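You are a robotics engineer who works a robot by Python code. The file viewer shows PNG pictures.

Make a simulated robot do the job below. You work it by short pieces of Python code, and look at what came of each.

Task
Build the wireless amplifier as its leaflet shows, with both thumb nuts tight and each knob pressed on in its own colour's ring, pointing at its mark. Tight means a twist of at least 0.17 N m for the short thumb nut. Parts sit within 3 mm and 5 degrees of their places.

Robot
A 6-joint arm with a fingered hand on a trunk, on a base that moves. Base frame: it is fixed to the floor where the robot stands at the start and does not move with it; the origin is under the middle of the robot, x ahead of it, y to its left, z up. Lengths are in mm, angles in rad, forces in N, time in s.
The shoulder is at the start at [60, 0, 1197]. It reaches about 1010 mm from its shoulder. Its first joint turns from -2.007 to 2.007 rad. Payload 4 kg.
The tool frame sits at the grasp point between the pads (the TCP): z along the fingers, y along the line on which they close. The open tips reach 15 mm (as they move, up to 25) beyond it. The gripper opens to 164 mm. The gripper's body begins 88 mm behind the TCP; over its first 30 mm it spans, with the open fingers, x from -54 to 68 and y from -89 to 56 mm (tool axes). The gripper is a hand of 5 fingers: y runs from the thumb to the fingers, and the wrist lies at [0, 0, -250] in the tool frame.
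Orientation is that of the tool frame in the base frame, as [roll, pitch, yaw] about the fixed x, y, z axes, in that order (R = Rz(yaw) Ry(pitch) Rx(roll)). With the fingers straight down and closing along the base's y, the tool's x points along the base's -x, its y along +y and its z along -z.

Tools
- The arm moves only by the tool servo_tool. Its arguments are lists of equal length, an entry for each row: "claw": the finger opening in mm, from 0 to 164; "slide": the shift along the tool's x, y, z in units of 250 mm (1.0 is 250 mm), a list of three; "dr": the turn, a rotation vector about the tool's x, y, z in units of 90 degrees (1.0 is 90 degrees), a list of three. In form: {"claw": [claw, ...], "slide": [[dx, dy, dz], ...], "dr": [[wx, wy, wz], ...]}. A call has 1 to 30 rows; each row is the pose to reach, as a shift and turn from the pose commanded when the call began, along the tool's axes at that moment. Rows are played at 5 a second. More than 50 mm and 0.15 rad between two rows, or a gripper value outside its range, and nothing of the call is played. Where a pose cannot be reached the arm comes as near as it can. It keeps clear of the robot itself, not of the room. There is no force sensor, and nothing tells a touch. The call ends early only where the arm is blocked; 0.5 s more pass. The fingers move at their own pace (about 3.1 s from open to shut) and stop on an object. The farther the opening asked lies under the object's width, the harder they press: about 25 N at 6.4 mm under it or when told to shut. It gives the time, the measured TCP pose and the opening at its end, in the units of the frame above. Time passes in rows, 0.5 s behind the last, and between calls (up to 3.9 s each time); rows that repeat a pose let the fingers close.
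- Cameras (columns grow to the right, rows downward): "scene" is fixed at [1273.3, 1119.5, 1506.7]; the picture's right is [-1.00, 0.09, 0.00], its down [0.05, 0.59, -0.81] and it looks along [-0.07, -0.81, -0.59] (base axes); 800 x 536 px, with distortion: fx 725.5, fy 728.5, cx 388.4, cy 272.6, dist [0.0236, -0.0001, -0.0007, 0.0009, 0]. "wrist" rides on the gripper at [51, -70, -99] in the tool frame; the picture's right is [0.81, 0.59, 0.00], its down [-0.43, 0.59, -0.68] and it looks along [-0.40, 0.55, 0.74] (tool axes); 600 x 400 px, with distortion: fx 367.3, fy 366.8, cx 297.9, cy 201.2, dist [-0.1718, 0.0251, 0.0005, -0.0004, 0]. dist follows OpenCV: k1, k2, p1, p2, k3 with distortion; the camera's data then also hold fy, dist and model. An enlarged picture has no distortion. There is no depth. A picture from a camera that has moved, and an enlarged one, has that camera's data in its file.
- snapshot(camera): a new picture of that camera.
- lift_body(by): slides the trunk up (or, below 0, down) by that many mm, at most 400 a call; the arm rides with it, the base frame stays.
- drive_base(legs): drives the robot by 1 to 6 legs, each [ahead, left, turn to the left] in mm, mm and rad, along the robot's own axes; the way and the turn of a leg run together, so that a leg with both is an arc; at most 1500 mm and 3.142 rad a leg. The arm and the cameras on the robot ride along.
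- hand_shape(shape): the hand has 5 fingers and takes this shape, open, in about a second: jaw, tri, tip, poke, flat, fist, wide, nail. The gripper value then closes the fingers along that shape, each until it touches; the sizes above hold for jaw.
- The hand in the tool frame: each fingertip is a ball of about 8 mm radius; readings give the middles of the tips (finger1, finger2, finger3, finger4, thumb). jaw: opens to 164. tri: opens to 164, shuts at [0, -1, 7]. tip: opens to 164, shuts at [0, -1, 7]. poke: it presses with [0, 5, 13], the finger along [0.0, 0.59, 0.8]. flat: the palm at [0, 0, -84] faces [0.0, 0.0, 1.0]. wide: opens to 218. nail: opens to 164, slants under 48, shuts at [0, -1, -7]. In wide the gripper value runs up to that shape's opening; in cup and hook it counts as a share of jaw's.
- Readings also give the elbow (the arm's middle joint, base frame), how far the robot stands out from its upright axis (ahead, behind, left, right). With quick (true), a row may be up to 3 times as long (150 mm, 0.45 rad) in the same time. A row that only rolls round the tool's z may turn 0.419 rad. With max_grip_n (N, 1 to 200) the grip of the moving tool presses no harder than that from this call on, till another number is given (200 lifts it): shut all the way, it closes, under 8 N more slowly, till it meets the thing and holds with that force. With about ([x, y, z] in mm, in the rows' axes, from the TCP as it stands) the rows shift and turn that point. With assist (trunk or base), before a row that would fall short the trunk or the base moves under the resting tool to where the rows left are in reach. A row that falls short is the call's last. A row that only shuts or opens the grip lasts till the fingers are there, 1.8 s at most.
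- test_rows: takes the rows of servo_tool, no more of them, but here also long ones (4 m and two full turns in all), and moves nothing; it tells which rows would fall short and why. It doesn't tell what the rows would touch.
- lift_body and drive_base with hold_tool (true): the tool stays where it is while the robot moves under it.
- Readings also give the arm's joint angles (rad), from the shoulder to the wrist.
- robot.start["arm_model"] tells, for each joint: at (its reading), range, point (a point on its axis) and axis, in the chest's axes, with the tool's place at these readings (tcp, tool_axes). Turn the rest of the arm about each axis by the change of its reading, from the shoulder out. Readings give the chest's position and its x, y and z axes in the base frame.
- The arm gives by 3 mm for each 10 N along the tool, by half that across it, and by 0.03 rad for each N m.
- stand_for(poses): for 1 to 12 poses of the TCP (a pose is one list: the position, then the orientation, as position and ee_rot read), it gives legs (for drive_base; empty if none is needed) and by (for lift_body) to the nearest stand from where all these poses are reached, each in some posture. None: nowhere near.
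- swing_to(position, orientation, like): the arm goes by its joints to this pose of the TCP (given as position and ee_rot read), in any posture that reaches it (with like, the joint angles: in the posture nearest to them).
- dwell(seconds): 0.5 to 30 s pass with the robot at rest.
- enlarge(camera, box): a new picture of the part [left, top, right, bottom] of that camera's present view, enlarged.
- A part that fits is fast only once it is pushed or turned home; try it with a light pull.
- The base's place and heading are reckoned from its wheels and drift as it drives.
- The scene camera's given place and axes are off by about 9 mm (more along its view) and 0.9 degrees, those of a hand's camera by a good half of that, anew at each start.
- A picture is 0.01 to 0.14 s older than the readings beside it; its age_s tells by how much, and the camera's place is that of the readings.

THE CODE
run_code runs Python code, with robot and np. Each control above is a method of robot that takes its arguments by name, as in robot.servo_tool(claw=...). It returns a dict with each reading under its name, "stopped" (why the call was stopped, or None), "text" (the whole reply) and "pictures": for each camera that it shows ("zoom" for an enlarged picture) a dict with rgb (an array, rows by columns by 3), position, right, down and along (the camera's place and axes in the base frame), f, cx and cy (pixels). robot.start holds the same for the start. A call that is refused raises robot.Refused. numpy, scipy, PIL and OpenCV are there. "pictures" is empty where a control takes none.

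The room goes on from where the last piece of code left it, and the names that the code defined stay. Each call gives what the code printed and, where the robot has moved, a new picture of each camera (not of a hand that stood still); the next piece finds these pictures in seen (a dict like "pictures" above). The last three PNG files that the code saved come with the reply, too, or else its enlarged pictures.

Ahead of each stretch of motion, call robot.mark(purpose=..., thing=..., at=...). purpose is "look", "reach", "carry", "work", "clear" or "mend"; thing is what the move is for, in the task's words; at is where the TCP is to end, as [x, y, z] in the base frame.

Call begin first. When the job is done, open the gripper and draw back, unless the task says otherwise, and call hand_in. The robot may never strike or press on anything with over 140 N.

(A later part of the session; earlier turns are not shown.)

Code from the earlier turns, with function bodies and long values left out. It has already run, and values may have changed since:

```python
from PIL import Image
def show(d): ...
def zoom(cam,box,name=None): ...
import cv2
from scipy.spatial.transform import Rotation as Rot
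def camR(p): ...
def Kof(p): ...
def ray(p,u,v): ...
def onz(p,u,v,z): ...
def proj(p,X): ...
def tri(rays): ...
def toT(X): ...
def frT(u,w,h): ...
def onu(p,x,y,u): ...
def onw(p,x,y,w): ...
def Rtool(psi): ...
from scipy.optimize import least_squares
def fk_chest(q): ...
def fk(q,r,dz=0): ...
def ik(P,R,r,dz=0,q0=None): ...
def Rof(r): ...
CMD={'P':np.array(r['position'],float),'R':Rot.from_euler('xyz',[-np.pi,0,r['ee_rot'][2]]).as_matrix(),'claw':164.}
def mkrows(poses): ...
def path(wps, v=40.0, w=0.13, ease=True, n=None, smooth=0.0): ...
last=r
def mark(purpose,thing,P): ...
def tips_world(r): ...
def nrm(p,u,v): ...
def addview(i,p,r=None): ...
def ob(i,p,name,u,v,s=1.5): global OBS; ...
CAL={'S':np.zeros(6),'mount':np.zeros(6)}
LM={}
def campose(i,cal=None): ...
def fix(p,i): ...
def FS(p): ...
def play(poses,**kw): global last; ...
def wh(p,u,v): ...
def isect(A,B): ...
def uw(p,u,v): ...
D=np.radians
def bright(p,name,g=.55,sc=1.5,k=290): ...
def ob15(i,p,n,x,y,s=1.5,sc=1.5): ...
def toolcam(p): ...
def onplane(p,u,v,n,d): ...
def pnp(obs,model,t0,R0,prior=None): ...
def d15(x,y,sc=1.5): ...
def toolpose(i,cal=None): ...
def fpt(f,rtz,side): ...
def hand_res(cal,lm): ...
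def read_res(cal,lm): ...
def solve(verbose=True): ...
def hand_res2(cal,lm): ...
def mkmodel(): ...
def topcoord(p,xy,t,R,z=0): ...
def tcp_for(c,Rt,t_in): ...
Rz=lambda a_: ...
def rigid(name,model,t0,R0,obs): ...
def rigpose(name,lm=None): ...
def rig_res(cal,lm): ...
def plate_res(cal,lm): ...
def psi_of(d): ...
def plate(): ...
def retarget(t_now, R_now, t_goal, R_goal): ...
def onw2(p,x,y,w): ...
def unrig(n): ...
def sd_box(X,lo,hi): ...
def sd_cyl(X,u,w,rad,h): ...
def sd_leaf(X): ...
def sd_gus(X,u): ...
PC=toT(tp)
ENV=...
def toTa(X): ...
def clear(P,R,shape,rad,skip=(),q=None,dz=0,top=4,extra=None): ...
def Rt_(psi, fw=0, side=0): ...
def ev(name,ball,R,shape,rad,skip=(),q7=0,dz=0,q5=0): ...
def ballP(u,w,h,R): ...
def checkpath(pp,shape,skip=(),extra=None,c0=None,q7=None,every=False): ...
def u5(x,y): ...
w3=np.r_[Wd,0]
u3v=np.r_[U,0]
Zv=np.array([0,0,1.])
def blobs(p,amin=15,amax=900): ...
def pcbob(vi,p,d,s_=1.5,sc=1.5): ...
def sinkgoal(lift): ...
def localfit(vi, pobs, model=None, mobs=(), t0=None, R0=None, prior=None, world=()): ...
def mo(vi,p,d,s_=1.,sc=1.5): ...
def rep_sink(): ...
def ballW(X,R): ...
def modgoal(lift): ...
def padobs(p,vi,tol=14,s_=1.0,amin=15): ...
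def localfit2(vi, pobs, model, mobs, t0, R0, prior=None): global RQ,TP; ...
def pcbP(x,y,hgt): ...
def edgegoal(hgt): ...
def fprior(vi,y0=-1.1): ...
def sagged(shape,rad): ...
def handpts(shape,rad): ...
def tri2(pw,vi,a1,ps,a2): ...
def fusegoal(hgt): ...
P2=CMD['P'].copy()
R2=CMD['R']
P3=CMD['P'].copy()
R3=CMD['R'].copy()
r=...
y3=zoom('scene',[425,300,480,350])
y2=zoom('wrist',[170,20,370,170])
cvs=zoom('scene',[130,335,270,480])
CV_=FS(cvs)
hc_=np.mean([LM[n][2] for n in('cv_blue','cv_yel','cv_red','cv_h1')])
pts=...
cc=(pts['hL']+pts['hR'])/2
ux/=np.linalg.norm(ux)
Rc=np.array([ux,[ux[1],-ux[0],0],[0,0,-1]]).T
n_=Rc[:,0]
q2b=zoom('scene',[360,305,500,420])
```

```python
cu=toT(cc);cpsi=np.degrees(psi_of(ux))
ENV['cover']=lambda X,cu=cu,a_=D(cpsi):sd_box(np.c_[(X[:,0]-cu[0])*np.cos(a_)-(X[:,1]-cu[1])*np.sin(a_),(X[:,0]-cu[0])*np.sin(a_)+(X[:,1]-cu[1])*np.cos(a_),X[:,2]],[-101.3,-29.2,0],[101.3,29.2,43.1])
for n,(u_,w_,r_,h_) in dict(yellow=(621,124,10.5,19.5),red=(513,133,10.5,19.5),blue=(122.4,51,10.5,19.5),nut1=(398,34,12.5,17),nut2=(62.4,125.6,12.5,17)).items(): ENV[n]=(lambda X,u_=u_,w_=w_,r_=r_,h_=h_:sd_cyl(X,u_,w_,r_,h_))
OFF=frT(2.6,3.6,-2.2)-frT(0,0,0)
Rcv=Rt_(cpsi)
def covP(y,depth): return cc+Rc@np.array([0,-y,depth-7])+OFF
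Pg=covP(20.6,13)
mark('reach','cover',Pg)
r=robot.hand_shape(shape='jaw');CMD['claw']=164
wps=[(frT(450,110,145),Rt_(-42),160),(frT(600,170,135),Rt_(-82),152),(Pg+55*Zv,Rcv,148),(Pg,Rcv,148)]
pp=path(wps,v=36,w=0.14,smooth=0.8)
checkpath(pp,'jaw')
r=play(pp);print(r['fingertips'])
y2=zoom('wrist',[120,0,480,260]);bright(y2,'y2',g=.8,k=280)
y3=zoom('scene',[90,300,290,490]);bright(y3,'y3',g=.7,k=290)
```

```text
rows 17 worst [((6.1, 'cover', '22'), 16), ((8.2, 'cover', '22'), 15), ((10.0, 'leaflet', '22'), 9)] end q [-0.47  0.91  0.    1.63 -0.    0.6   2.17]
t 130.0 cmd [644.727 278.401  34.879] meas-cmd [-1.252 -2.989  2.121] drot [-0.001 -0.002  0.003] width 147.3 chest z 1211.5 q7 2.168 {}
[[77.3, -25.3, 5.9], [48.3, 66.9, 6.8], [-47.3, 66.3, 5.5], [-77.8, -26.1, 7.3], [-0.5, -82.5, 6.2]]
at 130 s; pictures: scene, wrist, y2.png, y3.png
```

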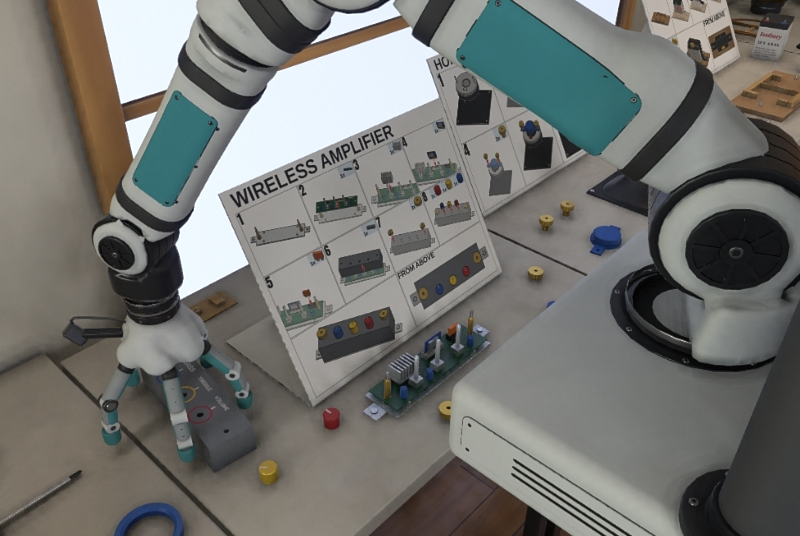

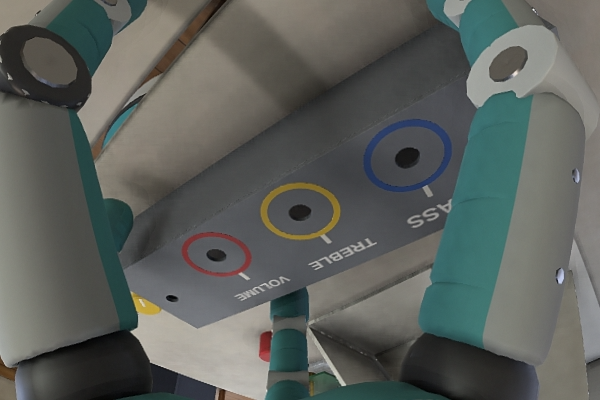

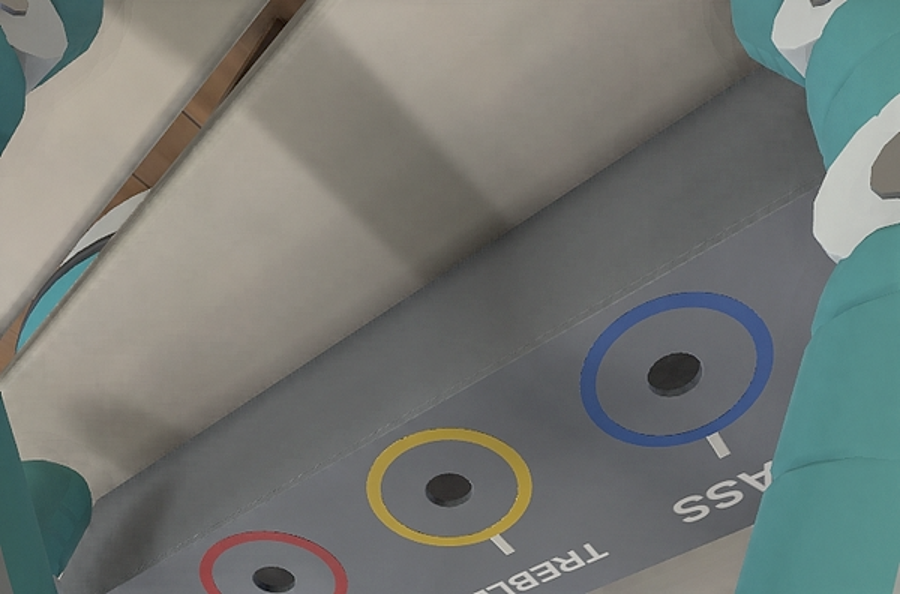

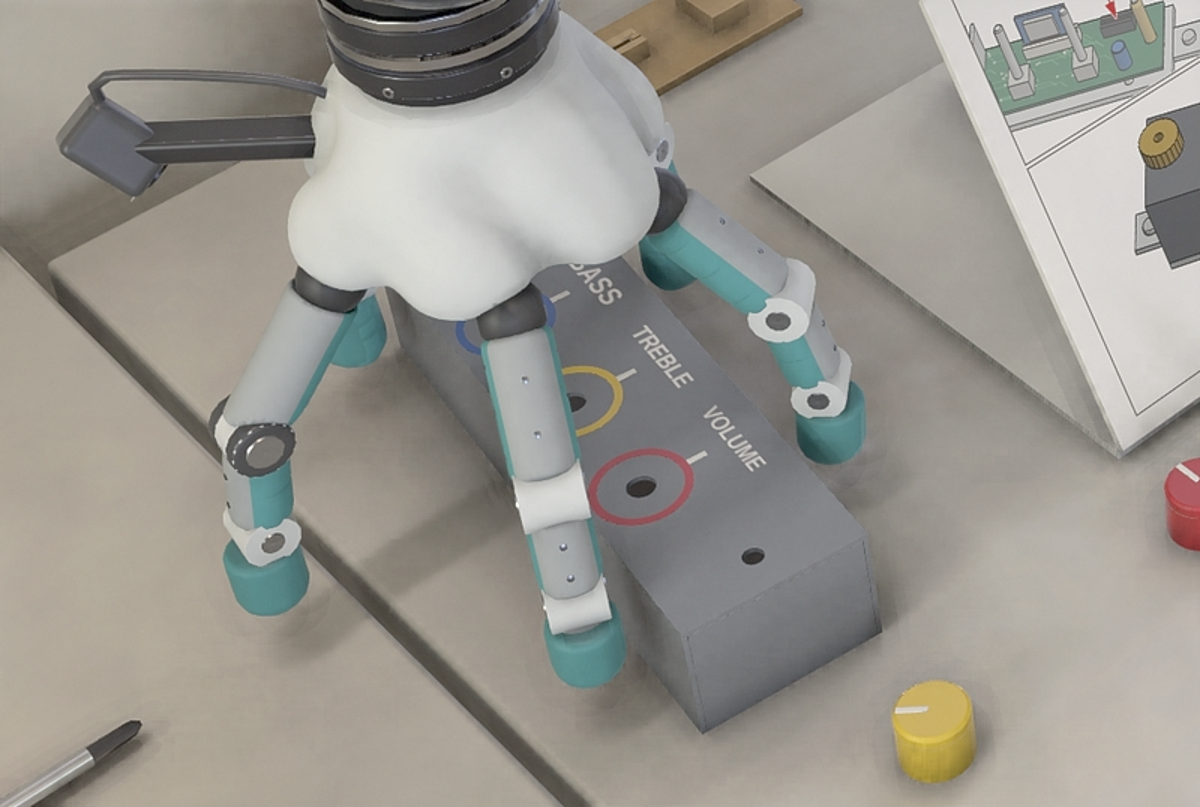

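```python
CVM={k:np.array(v,float) for k,v in dict(hL=(88,0,0),hR=(-88,0,0),B=(44,-12,0),Y=(0,-12,0),R=(-44,-12,0),cFL=(101.2,-29.15,0),cBL=(101.2,29.15,0),cFR=(-101.2,-29.15,0),cBR=(-101.2,29.15,0),mB=(44,9,0),mY=(0,9,0),mR=(-44,9,0)).items()}
Wt=toolcam(seen['wrist'])
oc=[(Wt,n,np.array(xy,float)) for n,xy in dict(B=(407,158),Y=(300,212.3),R=(216,255),hR=(172,298.7),cBR=(199,328),mB=(430.5,196.5),mY=(329,242.5),mR=(247.5,279)).items()]
tc,Rc_,res=pnp(oc,CVM,np.array([0,20.6,-6.]),np.eye(3));print(tc,np.degrees(Rot.from_matrix(Rc_).as_rotvec()),res.round(1))
Pg2=CMD['P']+CMD['R']@np.array([tc[0],tc[1]-17.6,0])
mark('reach','cover',Pg2)
r=play([(CMD['P']*.5+Pg2*.5,Rcv,138.),(Pg2,Rcv,128.),(Pg2,Rcv,120.),(Pg2,Rcv,111.),(Pg2,Rcv,111.)],max_grip_n=20);print(r['fingertips'])
```

```text
[-1.213 21.289 -6.632] [-0.301  0.751 -0.638] [-0.3 -0.2 -0.8  0.7  0.   0.3  0.5 -0.6 -1.4  0.2  0.2 -0.4  0.6  0.2  1.1 -0.2]
t 133.0 cmd [641.208 276.757  34.879] meas-cmd [-1.99  -2.119  3.221] drot [-0.002 -0.002  0.003] width 114.9 chest z 1211.5 q7 2.162 {}
[[61.3, -19.8, 6.6], [38.0, 53.2, 6.3], [-38.3, 52.6, 6.1], [-61.4, -19.6, 6.7], [-0.2, -61.8, 5.9]]
at 133 s; pictures: scene, wrist
```

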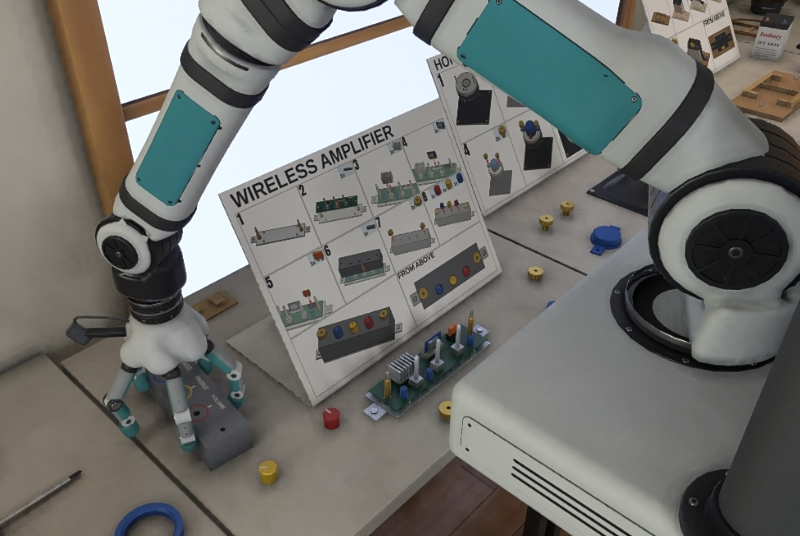

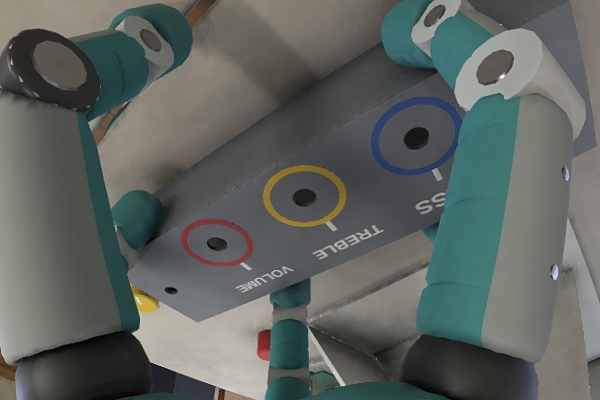

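```python
mark('carry','cover',frT(347,89,42))
r=play([(Pg2+z*Zv,Rcv,109.) for z in(2,8,17,26,32)]);print(r['fingertips'])
def ringfit(p,t,R,names='BYR'):
    # centres of the coloured rings, as points of the picture, from circle fits in the cover's top plane
    hsv=cv2.cvtColor(p['rgb'],cv2.COLOR_RGB2HSV).astype(int);H,S_,V=hsv[...,0],hsv[...,1],hsv[...,2];out={}
    ms=dict(B=(H>102)&(H<122)&(S_>115),Y=(H>15)&(H<32)&(S_>110),R=((H>168)|(H<6))&(S_>105))
    for n in names:
        yy,xx=np.nonzero(ms[n])
        if len(xx)<30: continue
        xy=cv2.undistortPoints(np.c_[xx,yy].astype(float)[:,None],Kof(p),np.array(p.get('dist',np.zeros(5)),float))[:,0]
        d=np.c_[xy,np.ones(len(xy))]@camR(p).T;o=np.array(p['position']);k=((t-o)@R[:,2])/(d@R[:,2]);X=((o+d*k[:,None])-t)@R
        c=CVM[n][:2].copy()
        for tol in(7,3,2.2):
            m=np.abs(np.linalg.norm(X[:,:2]-c,axis=1)-14.2)<tol
            if m.sum()<30: break
            s_=least_squares(lambda q:np.linalg.norm(X[m,:2]-q[:2],axis=1)-q[2],[*c,14.2]);c=s_.x[:2]
        else:
            ang=np.arctan2(*(X[m,:2]-c).T[::-1]);cov=len(set((ang*18/np.pi).astype(int)))/35
            if cov>0.45: out[n]=proj(p,t+R@np.r_[c,0])[0];print('  ring',n,(c-CVM[n][:2]).round(2),round(s_.x[2],2),round(cov,2))
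    return out
y2=zoom('wrist',[130,60,500,340]);bright(y2,'y2',g=.8,k=280)
y3=zoom('scene',[90,280,290,480]);bright(y3,'y3',g=.7,k=290)
```

```text
t 134.5 cmd [641.208 276.757  66.879] meas-cmd [-2.938 -3.729  3.021] drot [-0.001 -0.002  0.003] width 112.8 chest z 1211.5 q7 2.162 {}
[[61.4, -19.0, 6.2], [37.9, 50.5, 5.8], [-38.1, 51.4, 6.3], [-62.6, -18.8, 6.5], [0.1, -62.9, 6.3]]
at 134 s; pictures: scene, wrist, y2.png, y3.png
```

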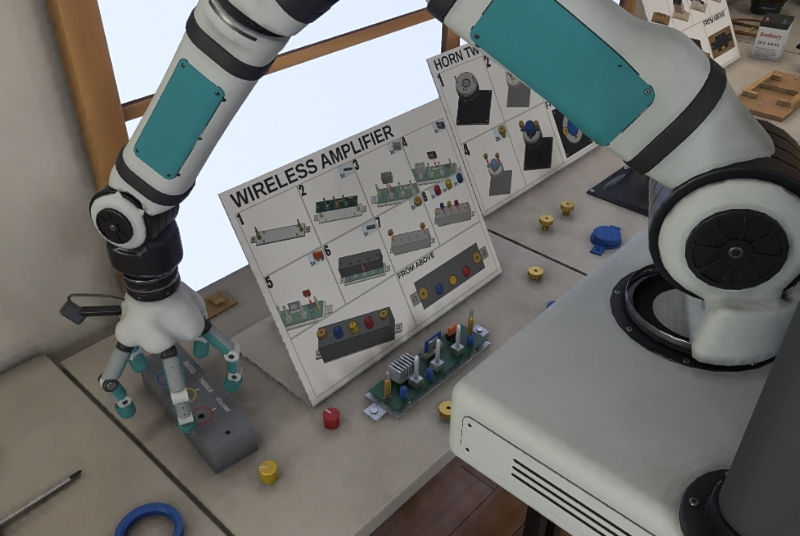

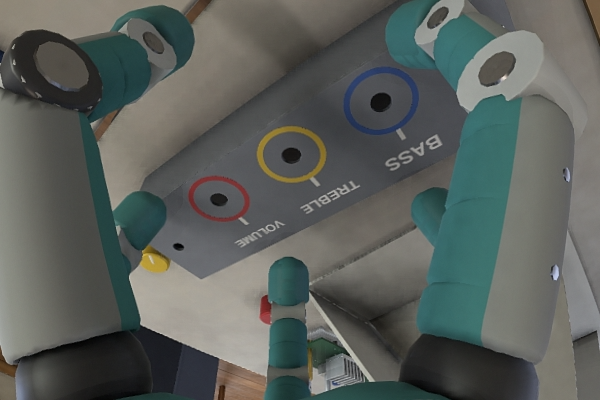

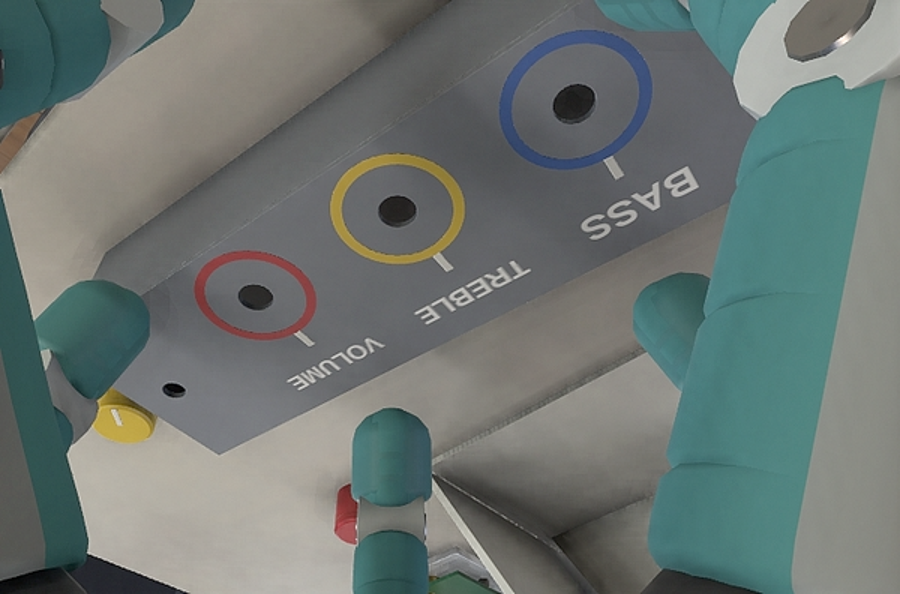

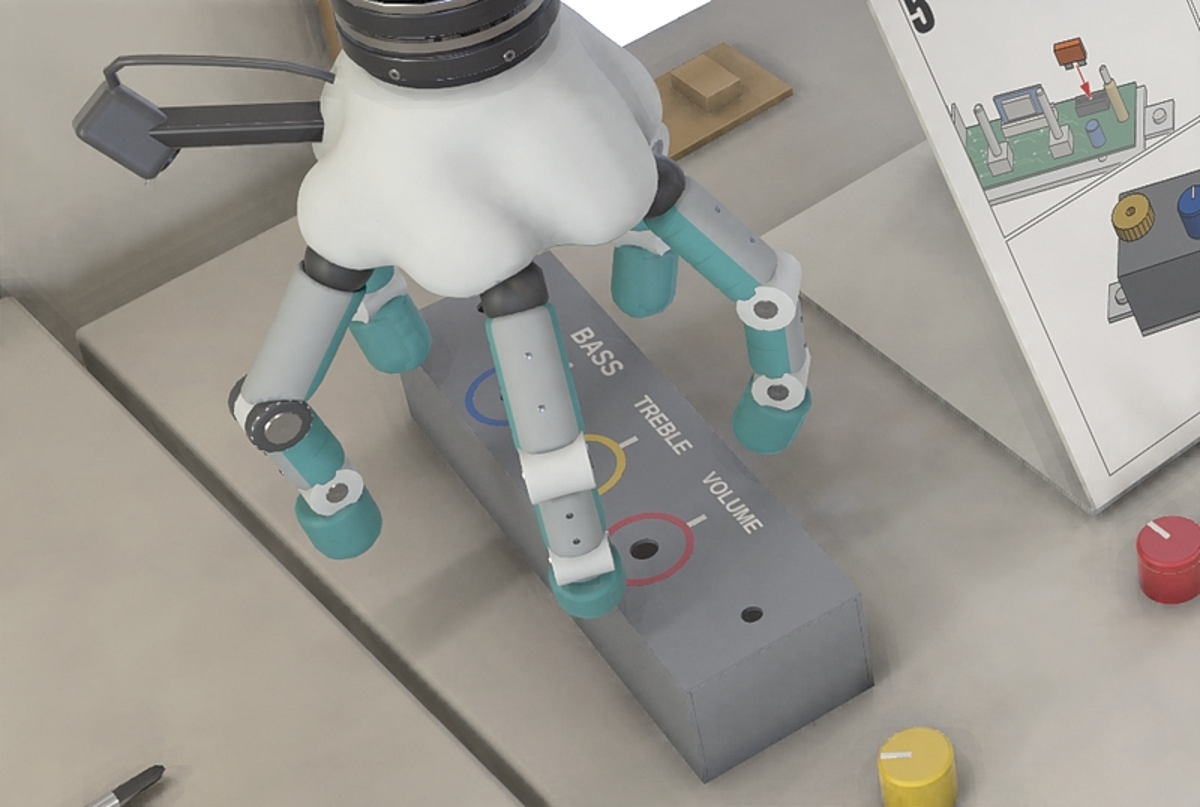

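```python
Y2=toolcam(y2)
oc=[(Y2,n,d15(*xy)) for n,xy in dict(B=(574,103),Y=(397,211),R=(255,297),hR=(174,390),cBR=(219,454),mB=(619,178),mY=(448,270),mR=(310,345)).items()]
tc,Rc_,res=pnp(oc,CVM,np.array([0,18,25.]),np.eye(3));print(tc,np.degrees(Rot.from_matrix(Rc_).as_rotvec()),res.round(1))
print(ringfit(Y2,tc,Rc_))
addview('W27',y2,r);CAL['W27']=np.zeros(6);tt,Rt=toolpose('W27');print(toT(tt+Rt@tc),np.degrees(psi_of((Rt@Rc_)[:,0])))
Y3=FS(y3);print([toT(onz(Y3,*d15(*xy),hc_)) for xy in((752,614),(645,549))],toT(pts['hR']),toT(pts['R']))
```

```text
[-2.041 16.442 25.122] [-0.523  0.708 -0.968] [-0.5  0.6 -0.8  0.3 -0.2 -0.1 -0.  -0.3 -0.6  0.4  0.5 -0.5  0.8 -0.2  1.  -0.4]
  ring B [0.12 0.18] 13.63 1.0
  ring Y [0.22 0.22] 13.69 1.0
  ring R [-0.02  0.22] 13.76 1.0
{'B': array([382.643,  69.373]), 'Y': array([264.577, 140.919]), 'R': array([170.034, 198.136])}
[622.49  269.51   44.297] -95.91457538267441
[array([632.062, 181.788,  43.079]), array([639.039, 226.58 ,  43.079])] [632.174 184.781  43.079] [638.847 229.979  43.079]
at 134 s; pictures: none, as the robot has not moved
```

```python
import inspect
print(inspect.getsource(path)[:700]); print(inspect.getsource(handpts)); print(ENV.keys())
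r=robot.snapshot(camera='wrist');pw=r['pictures']['wrist'];bright(pw,'w0')
r=robot.snapshot(camera='scene');ps=r['pictures']['scene'];Image.fromarray(ps['rgb']).resize((1600,1072),Image.BICUBIC).save('s0.png')
print(proj(FS(ps),frT(622,269,43)))
print({k:v for k,v in last.items() if k not in('pictures','text')})
```

```text
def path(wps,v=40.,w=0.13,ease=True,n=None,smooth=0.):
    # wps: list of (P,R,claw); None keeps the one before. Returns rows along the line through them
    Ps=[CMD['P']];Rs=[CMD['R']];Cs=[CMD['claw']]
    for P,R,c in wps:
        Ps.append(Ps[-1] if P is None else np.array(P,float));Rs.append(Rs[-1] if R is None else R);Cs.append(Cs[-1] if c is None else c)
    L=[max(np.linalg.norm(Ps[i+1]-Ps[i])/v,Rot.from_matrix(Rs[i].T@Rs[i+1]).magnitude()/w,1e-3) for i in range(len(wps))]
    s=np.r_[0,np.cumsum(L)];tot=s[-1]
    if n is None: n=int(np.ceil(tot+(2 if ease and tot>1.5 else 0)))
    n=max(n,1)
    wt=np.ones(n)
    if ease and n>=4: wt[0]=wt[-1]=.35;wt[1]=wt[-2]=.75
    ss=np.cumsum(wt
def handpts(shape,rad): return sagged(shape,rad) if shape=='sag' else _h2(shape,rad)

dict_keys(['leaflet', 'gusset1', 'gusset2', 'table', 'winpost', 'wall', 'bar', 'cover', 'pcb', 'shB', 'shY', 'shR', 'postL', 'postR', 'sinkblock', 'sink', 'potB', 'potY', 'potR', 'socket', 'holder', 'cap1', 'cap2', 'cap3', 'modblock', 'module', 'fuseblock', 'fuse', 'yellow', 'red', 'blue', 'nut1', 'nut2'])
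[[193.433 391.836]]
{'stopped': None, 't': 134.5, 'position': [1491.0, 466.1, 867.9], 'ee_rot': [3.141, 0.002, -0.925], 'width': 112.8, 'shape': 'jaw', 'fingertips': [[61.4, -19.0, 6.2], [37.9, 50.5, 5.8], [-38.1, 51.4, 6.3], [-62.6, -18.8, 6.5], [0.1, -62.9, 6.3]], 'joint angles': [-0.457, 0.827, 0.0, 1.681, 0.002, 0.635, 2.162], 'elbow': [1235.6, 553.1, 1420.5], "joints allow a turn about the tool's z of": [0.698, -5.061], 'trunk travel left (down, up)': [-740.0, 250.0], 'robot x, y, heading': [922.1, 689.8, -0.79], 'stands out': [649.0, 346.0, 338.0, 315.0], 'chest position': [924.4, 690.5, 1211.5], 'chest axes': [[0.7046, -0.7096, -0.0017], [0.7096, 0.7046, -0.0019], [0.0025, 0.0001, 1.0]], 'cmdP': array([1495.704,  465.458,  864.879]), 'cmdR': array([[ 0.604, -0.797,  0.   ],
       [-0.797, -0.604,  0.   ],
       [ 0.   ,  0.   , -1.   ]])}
at 134 s; pictures: w0.png, s0.png
```

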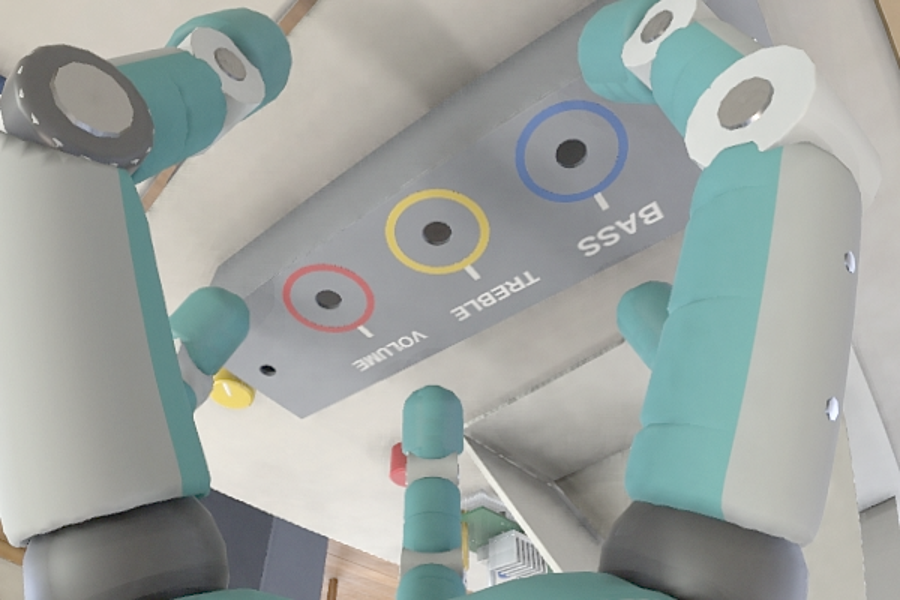

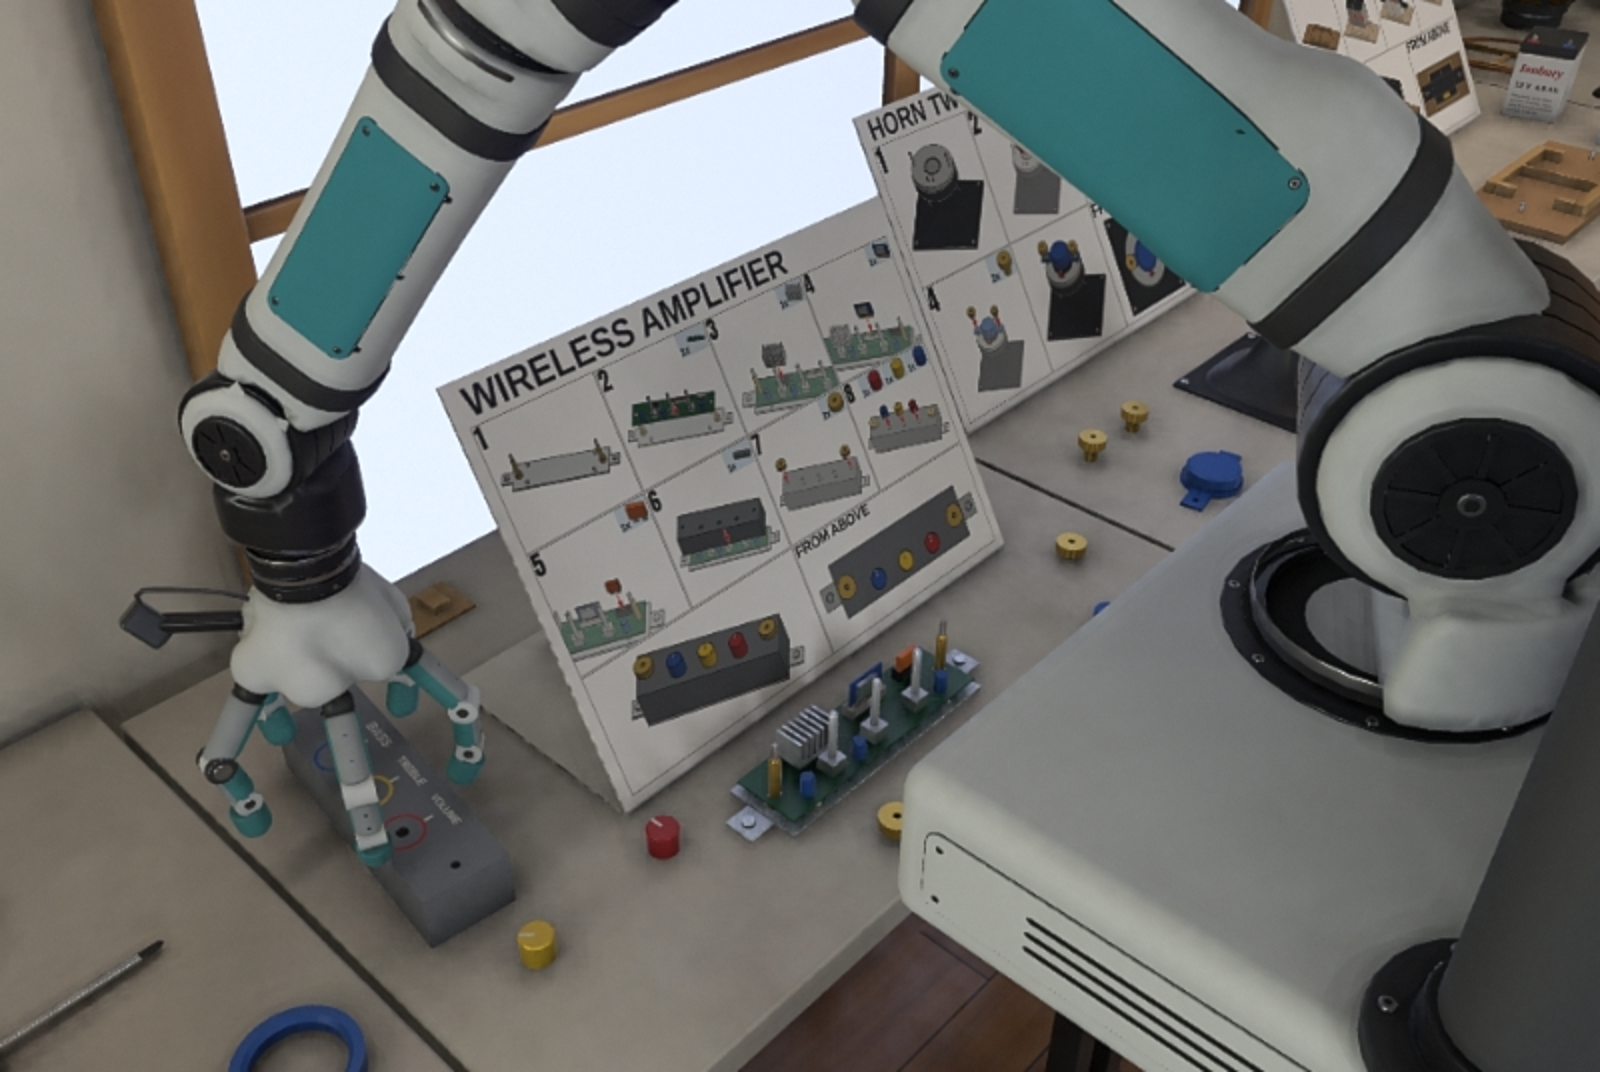

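```python
tc=np.array([-2.0,16.4,25.1])
R0=CMD['R'].copy();P0=CMD['P'].copy()
Rg=R0@Rot.from_rotvec([0,0,D(-0.7)]).as_matrix()
Ccmd=P0+R0@tc
Pa=Ccmd-Rg@np.array([0,20.4,25.1]);Pb=Ccmd-Rg@np.array([0,20.4,-7.5]);Pc=Ccmd-Rg@np.array([0,16.8,-7.5])
pp=[(P0+(Pa-P0)*f,Rg,148) for f in(.3,.6,.9)]+[(Pa+(Pb-Pa)*f,Rg,148) for f in(.05,.25,.55,.85,1.)]
mark('mend','cover',Pc)
play(pp)
r=robot.snapshot(camera='wrist');pw=r['pictures']['wrist'];bright(pw,'w0');print(last['fingertips'])
```

```text
t 137.2 cmd [645.446 275.     34.279] meas-cmd [-2.884 -3.25   3.621] drot [-0.004 -0.003  0.003] width 147.8 chest z 1211.5 q7 2.161 {}
[[77.5, -24.4, 7.2], [47.3, 66.2, 6.9], [-48.5, 66.1, 6.5], [-77.8, -24.7, 6.5], [-0.7, -81.9, 7.2]]
at 137 s; pictures: scene, wrist, w0.png
```

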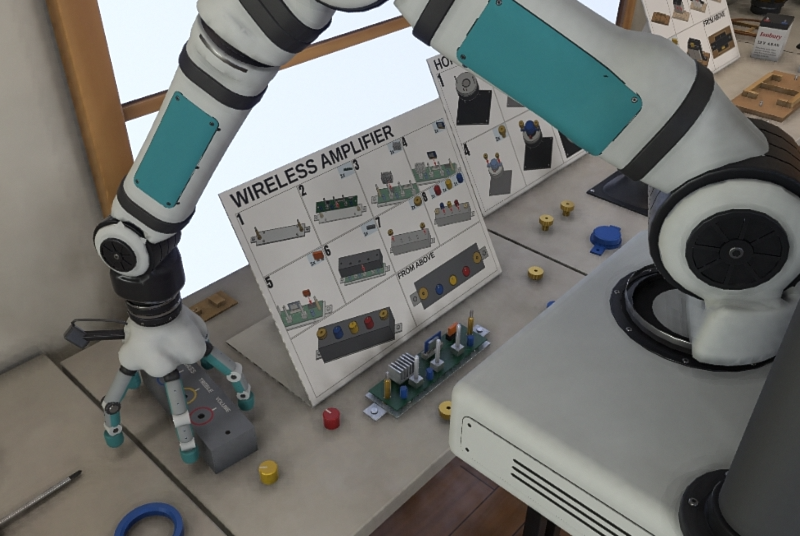

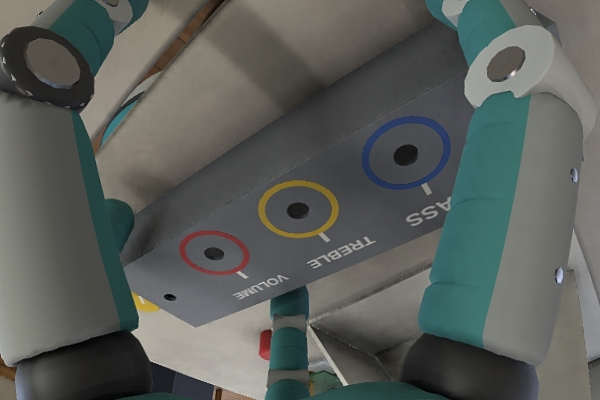

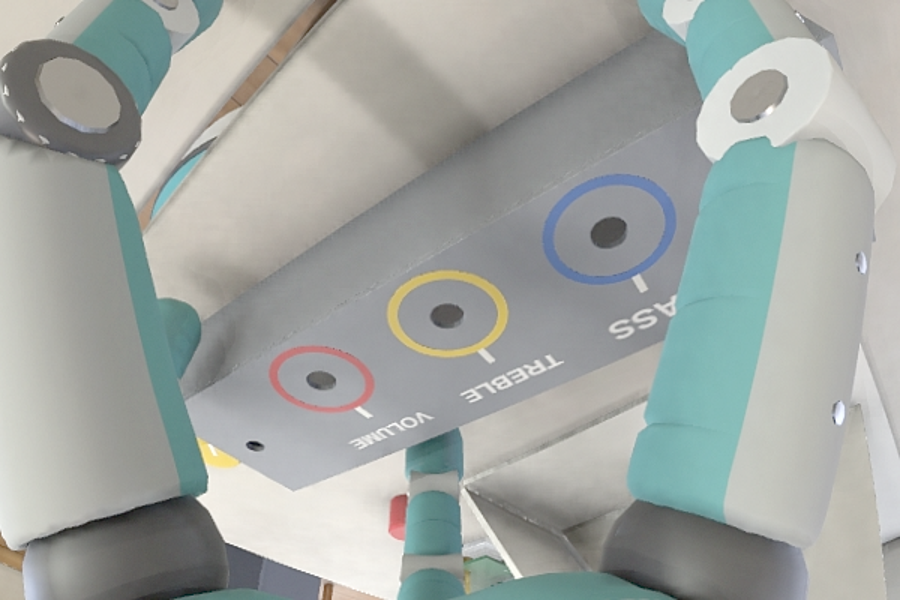

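```python
ptc=toolcam(pw)
obs=[(ptc,n,np.array(d15(*xy))) for n,xy in dict(B=(608.5,232),Y=(446.5,315.5),R=(321,380),hR=(254.5,445.5),cBR=(294,490),mB=(640,283),mY=(486,355),mR=(363,412)).items()]
t_,R_,res=pnp(obs,CVM,np.array([0,20,-7.]),np.eye(3));print(t_,np.degrees(Rot.from_matrix(R_).as_rotvec()),res.round(1))
rf=ringfit(ptc,t_,R_)
```

```text
[-1.615 20.079 -4.926] [ 3.717 -0.639  0.01 ] [-1.7 -1.1 -0.7 -0.4 -1.1  0.7 -1.   0.2 -1.8 -1.8 -0.2  0.8  2.8  0.8  3.7  0.7]
  ring B [0.27 1.25] 14.3 1.0
  ring Y [0.06 0.78] 14.15 1.0
  ring R [0.45 0.37] 14.01 1.0
at 137 s; pictures: none, as the robot has not moved
```

```python
z=zoom('wrist',[150,200,330,340]);bright(z,'z1',sc=1.5)
z2=zoom('wrist',[300,90,480,230]);bright(z2,'z2',sc=1.5)
obs2=[o for o in obs if o[1][0]!='m']
t_,R_,res=pnp(obs2,CVM,np.array([0,20,-7.]),np.eye(3),prior=lambda t,R:Rot.from_matrix(R).as_rotvec()[:2]/0.004);print(t_,np.degrees(Rot.from_matrix(R_).as_rotvec()),res.round(1))
rf=ringfit(ptc,t_,R_)
for o in obs:
    print(o[1],(R_.T@(onplane(ptc,*o[2],t_,R_[:,2])-t_)).round(2) if 'onplane' in globals() else None)
```

```text
[-1.302 20.404 -5.71 ] [ 0.045  0.106 -0.184] [-0.3 -0.1  0.3 -0.2  0.3 -0.   0.5 -0.  -0.9  0.6  0.2  0.5]
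  ring B [0.07 0.44] 13.82 1.0
  ring Y [-0.18  0.34] 13.79 1.0
  ring R [-0.4   0.29] 13.79 1.0
B [ 45.76 -22.99 -13.93]
Y [ 10.37 -26.59 -18.38]
R [-21.26 -29.83 -22.42]
hR [-32.21 -34.99 -38.21]
cBR [-11.48 -38.57 -55.9 ]
mB [ 48.48 -29.1  -36.35]
mY [ 21.84 -31.51 -38.62]
mR [ -2.6  -33.82 -41.08]
at 137 s; pictures: z1.png, z2.png
```

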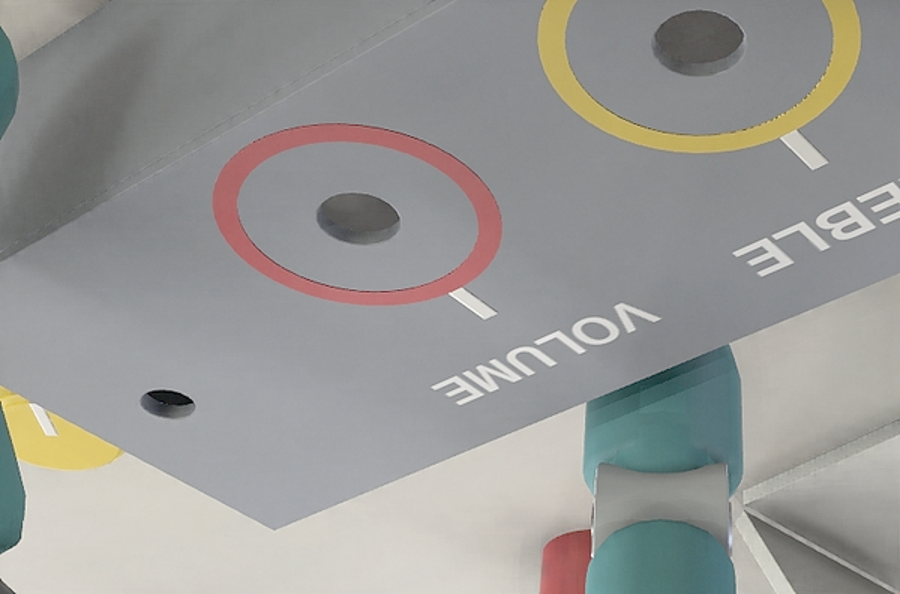

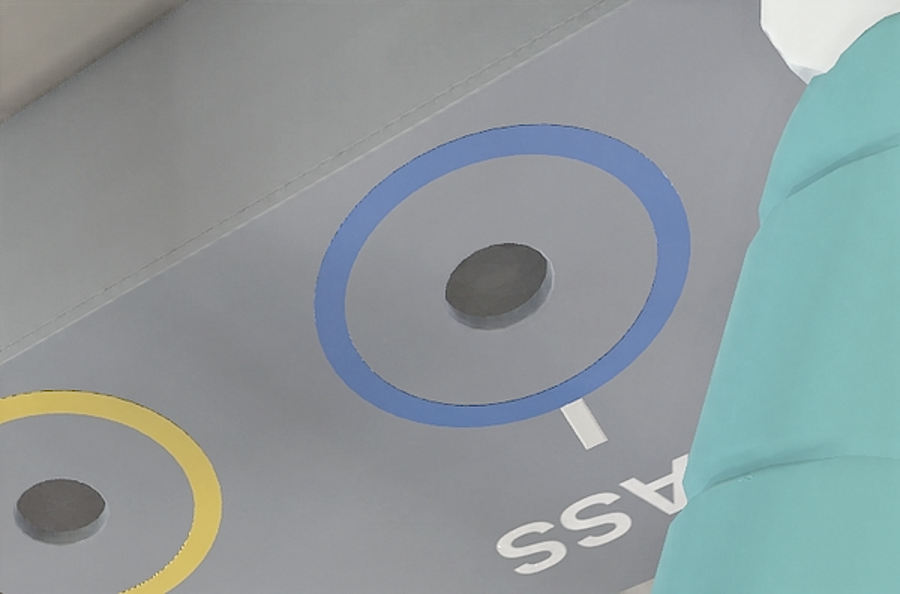

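```python
Pc=Pb+Rg@np.array([-0.6,3.6,0])
pp=[(Pb+(Pc-Pb)*f,Rg,c) for f,c in((.3,137),(.65,126),(1,115),(1,104),(1,94),(1,94))]
mark('reach','cover',Pc)
play(pp,max_grip_n=25)
print(last['fingertips'])
r=robot.snapshot(camera='wrist');pw=r['pictures']['wrist'];bright(pw,'w0')
```

```text
t 141.5 cmd [641.931 274.019  34.279] meas-cmd [-2.157 -3.987  2.721] drot [-0.004 -0.005  0.003] width 96.1 chest z 1211.5 q7 2.157 {}
[[54.6, -22.0, 5.7], [30.9, 48.7, 6.5], [-30.9, 47.5, 6.9], [-52.9, -23.0, 7.0], [0.0, -55.1, 7.0]]
at 141 s; pictures: scene, wrist, w0.png
```

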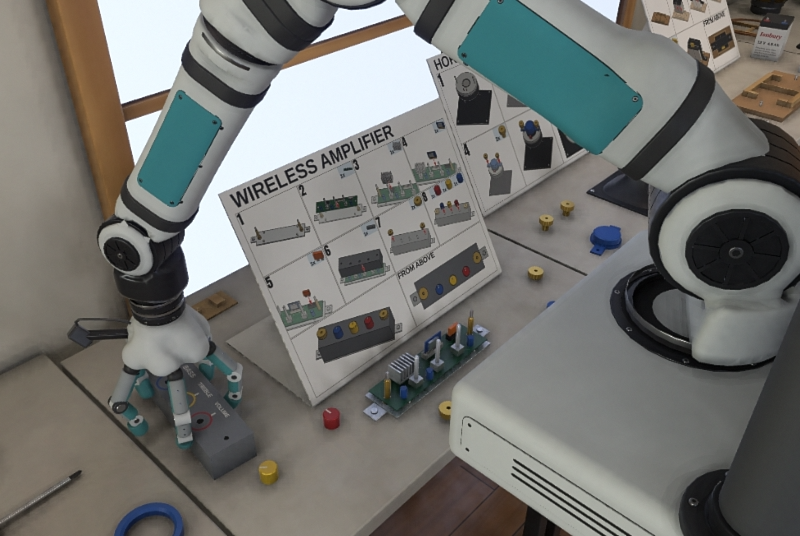

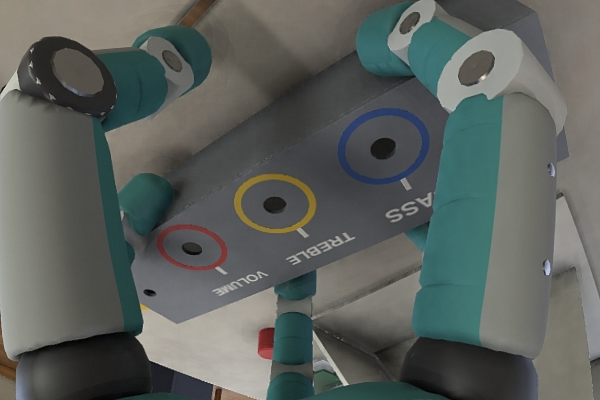

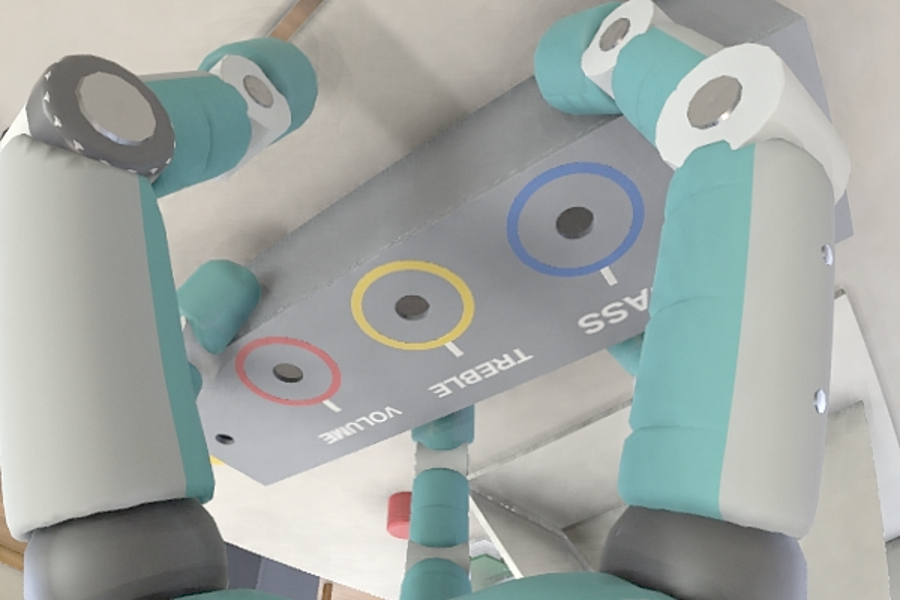

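```python
Pl=Pc+Zv*25
mark('carry','cover',Pl)
play([(Pc+Zv*d,Rg,94) for d in(3,9,17,23,25)])
print(last['fingertips'])
r=robot.snapshot(camera='wrist');pw=r['pictures']['wrist'];bright(pw,'w0')
ptc=toolcam(pw);rf=ringfit(ptc,np.array([-2,13.,-5.7]),np.eye(3));print(rf)
```

```text
t 143.0 cmd [641.931 274.019  59.279] meas-cmd [-2.497 -3.204  1.021] drot [-0.004 -0.003  0.003] width 97.6 chest z 1211.5 q7 2.155 {}
[[54.4, -19.8, 6.9], [31.8, 49.2, 7.5], [-31.5, 49.2, 6.9], [-54.4, -20.2, 6.7], [0.0, -55.1, 7.0]]
  ring B [-5.02  1.69] 13.84 1.0
  ring Y [-5.3  1.7] 13.8 1.0
  ring R [-5.56  1.74] 13.8 1.0
{'B': array([382.511, 150.895]), 'Y': array([275.854, 207.739]), 'R': array([194.304, 251.393])}
at 143 s; pictures: scene, wrist, w0.png
```

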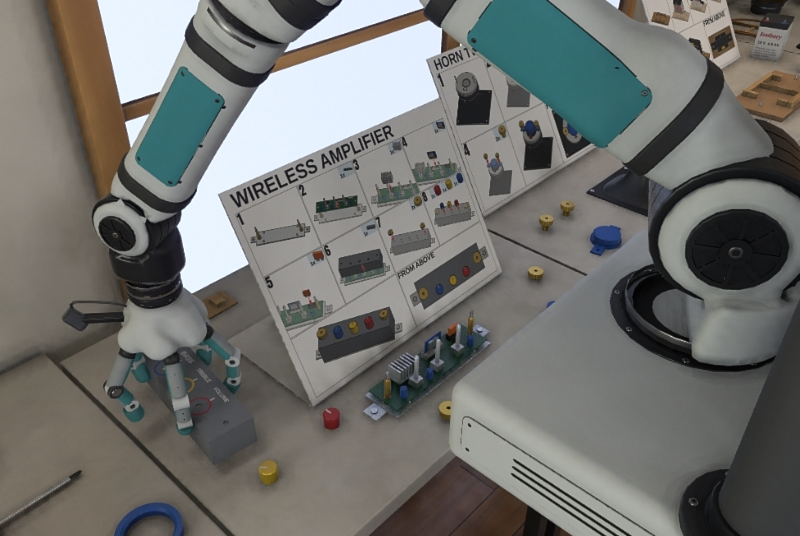

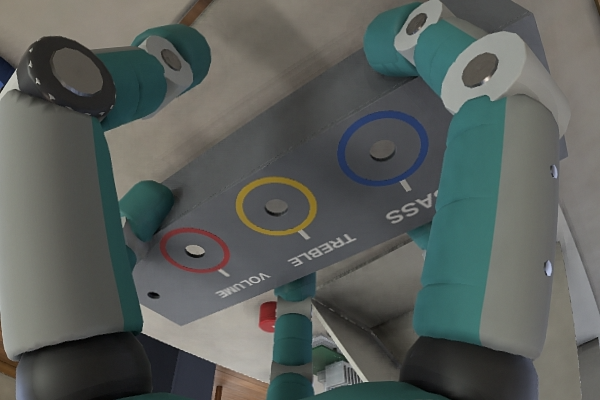

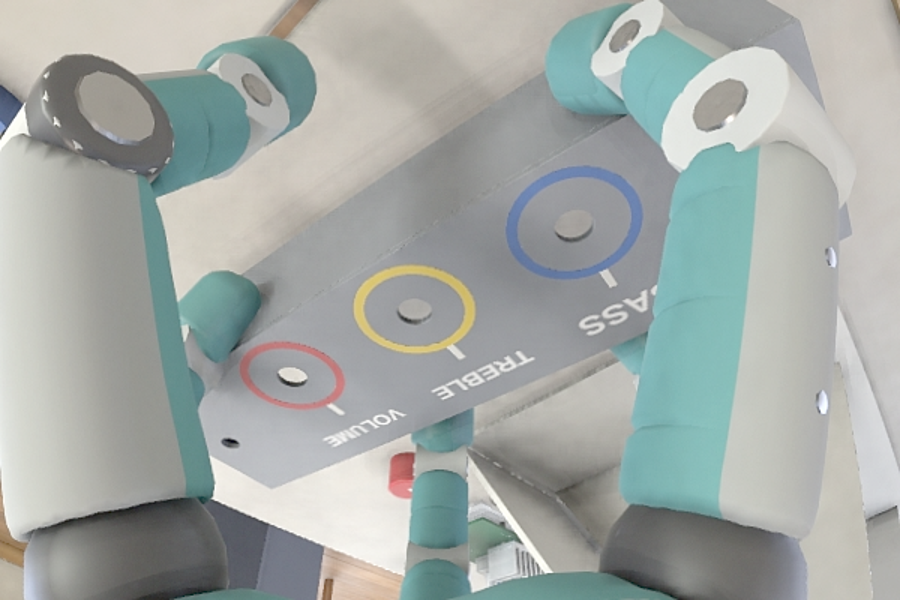

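```python
def coverin(pw,t0,R0,pts,s=1.):
    ptc=toolcam(pw);rf=ringfit(ptc,t0,R0)
    obs=[(ptc,n,xy) for n,xy in rf.items()]+[(ptc,n,np.array(d15(*xy))) for n,xy in pts.items()]
    t,R,res=pnp(obs,CVM,t0,R0,prior=lambda t,R:Rot.from_matrix(R).as_rotvec()[:2]/0.03)
    print(t.round(2),np.degrees(Rot.from_matrix(R).as_rotvec()).round(2),res.round(1));return t,R
tci,Rci=coverin(pw,np.array([-7.3,14.7,-5.7]),np.eye(3),dict(hR=(229.5,442.5),cBR=(271.5,488),cFL=(806,20)))
z=zoom('wrist',[120,200,300,340]);bright(z,'z1',sc=1.5)
z2=zoom('wrist',[430,0,600,170]);bright(z2,'z2',sc=1.5)
print(plate()[0], toT(plate()[0]), toT(LM['postL']),toT(LM['postR']))
```

```text
ring B [ 0.28 -0.01] 13.84 1.0
  ring Y [-0.  0.] 13.8 1.0
  ring R [-0.26  0.04] 13.8 1.0
[-6.58 13.88 -6.86] [ 0.56  0.53 -0.2 ] [ 0.7  0.4 -0.1  0.3 -0.1 -0.1  0.5 -0.1 -0.6 -0.2 -0.4 -0.4  0.3  0.3]
[1165.609  384.37   854.729] [347.42  105.801  56.729] [435.495 105.     56.676] [259.345 106.602  56.781]
at 143 s; pictures: z1.png, z2.png
```

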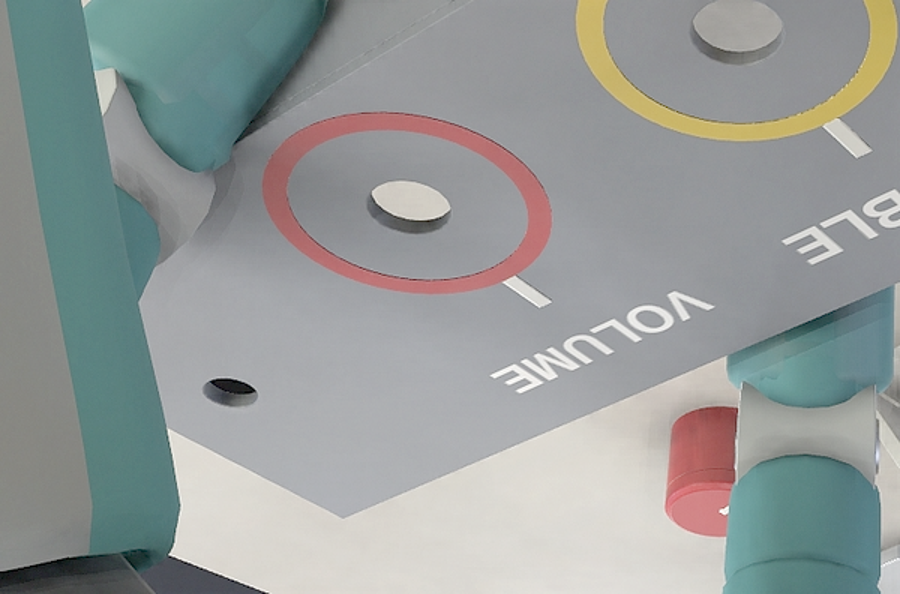

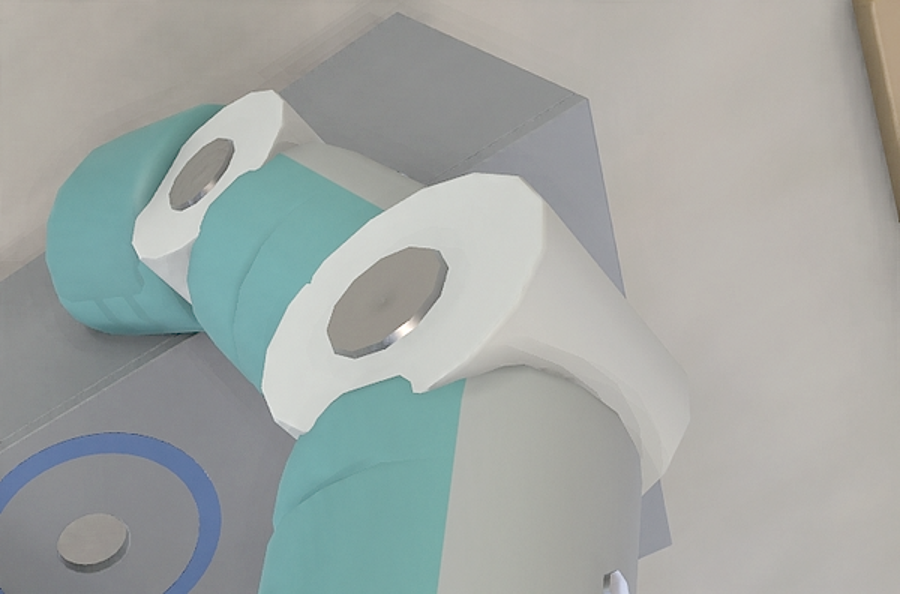

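```python
pcen,Rpl=plate();print(Rpl, psi_of(Rpl[:,0]) if True else 0)
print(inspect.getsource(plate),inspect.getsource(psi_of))
ex=np.array([[x,y,z,0] for x in np.linspace(-101,101,15) for y in(-29,29) for z in(0,42)],float);ex[:,:3]=ex[:,:3]@Rci.T+tci
def cvpose(u,w,h,Rcov):
    R=Rcov@Rci.T;return frT(u,w,h)-R@tci+OFF,R
print(np.degrees(Rot.from_matrix(Rt_(0).T@Rpl).as_rotvec()))
```

```text
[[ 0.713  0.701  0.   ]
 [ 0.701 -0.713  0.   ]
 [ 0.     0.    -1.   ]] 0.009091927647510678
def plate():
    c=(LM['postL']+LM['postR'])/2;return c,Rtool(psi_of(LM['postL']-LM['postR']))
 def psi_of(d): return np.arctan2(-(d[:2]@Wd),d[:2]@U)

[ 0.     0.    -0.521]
at 143 s; pictures: none, as the robot has not moved
```

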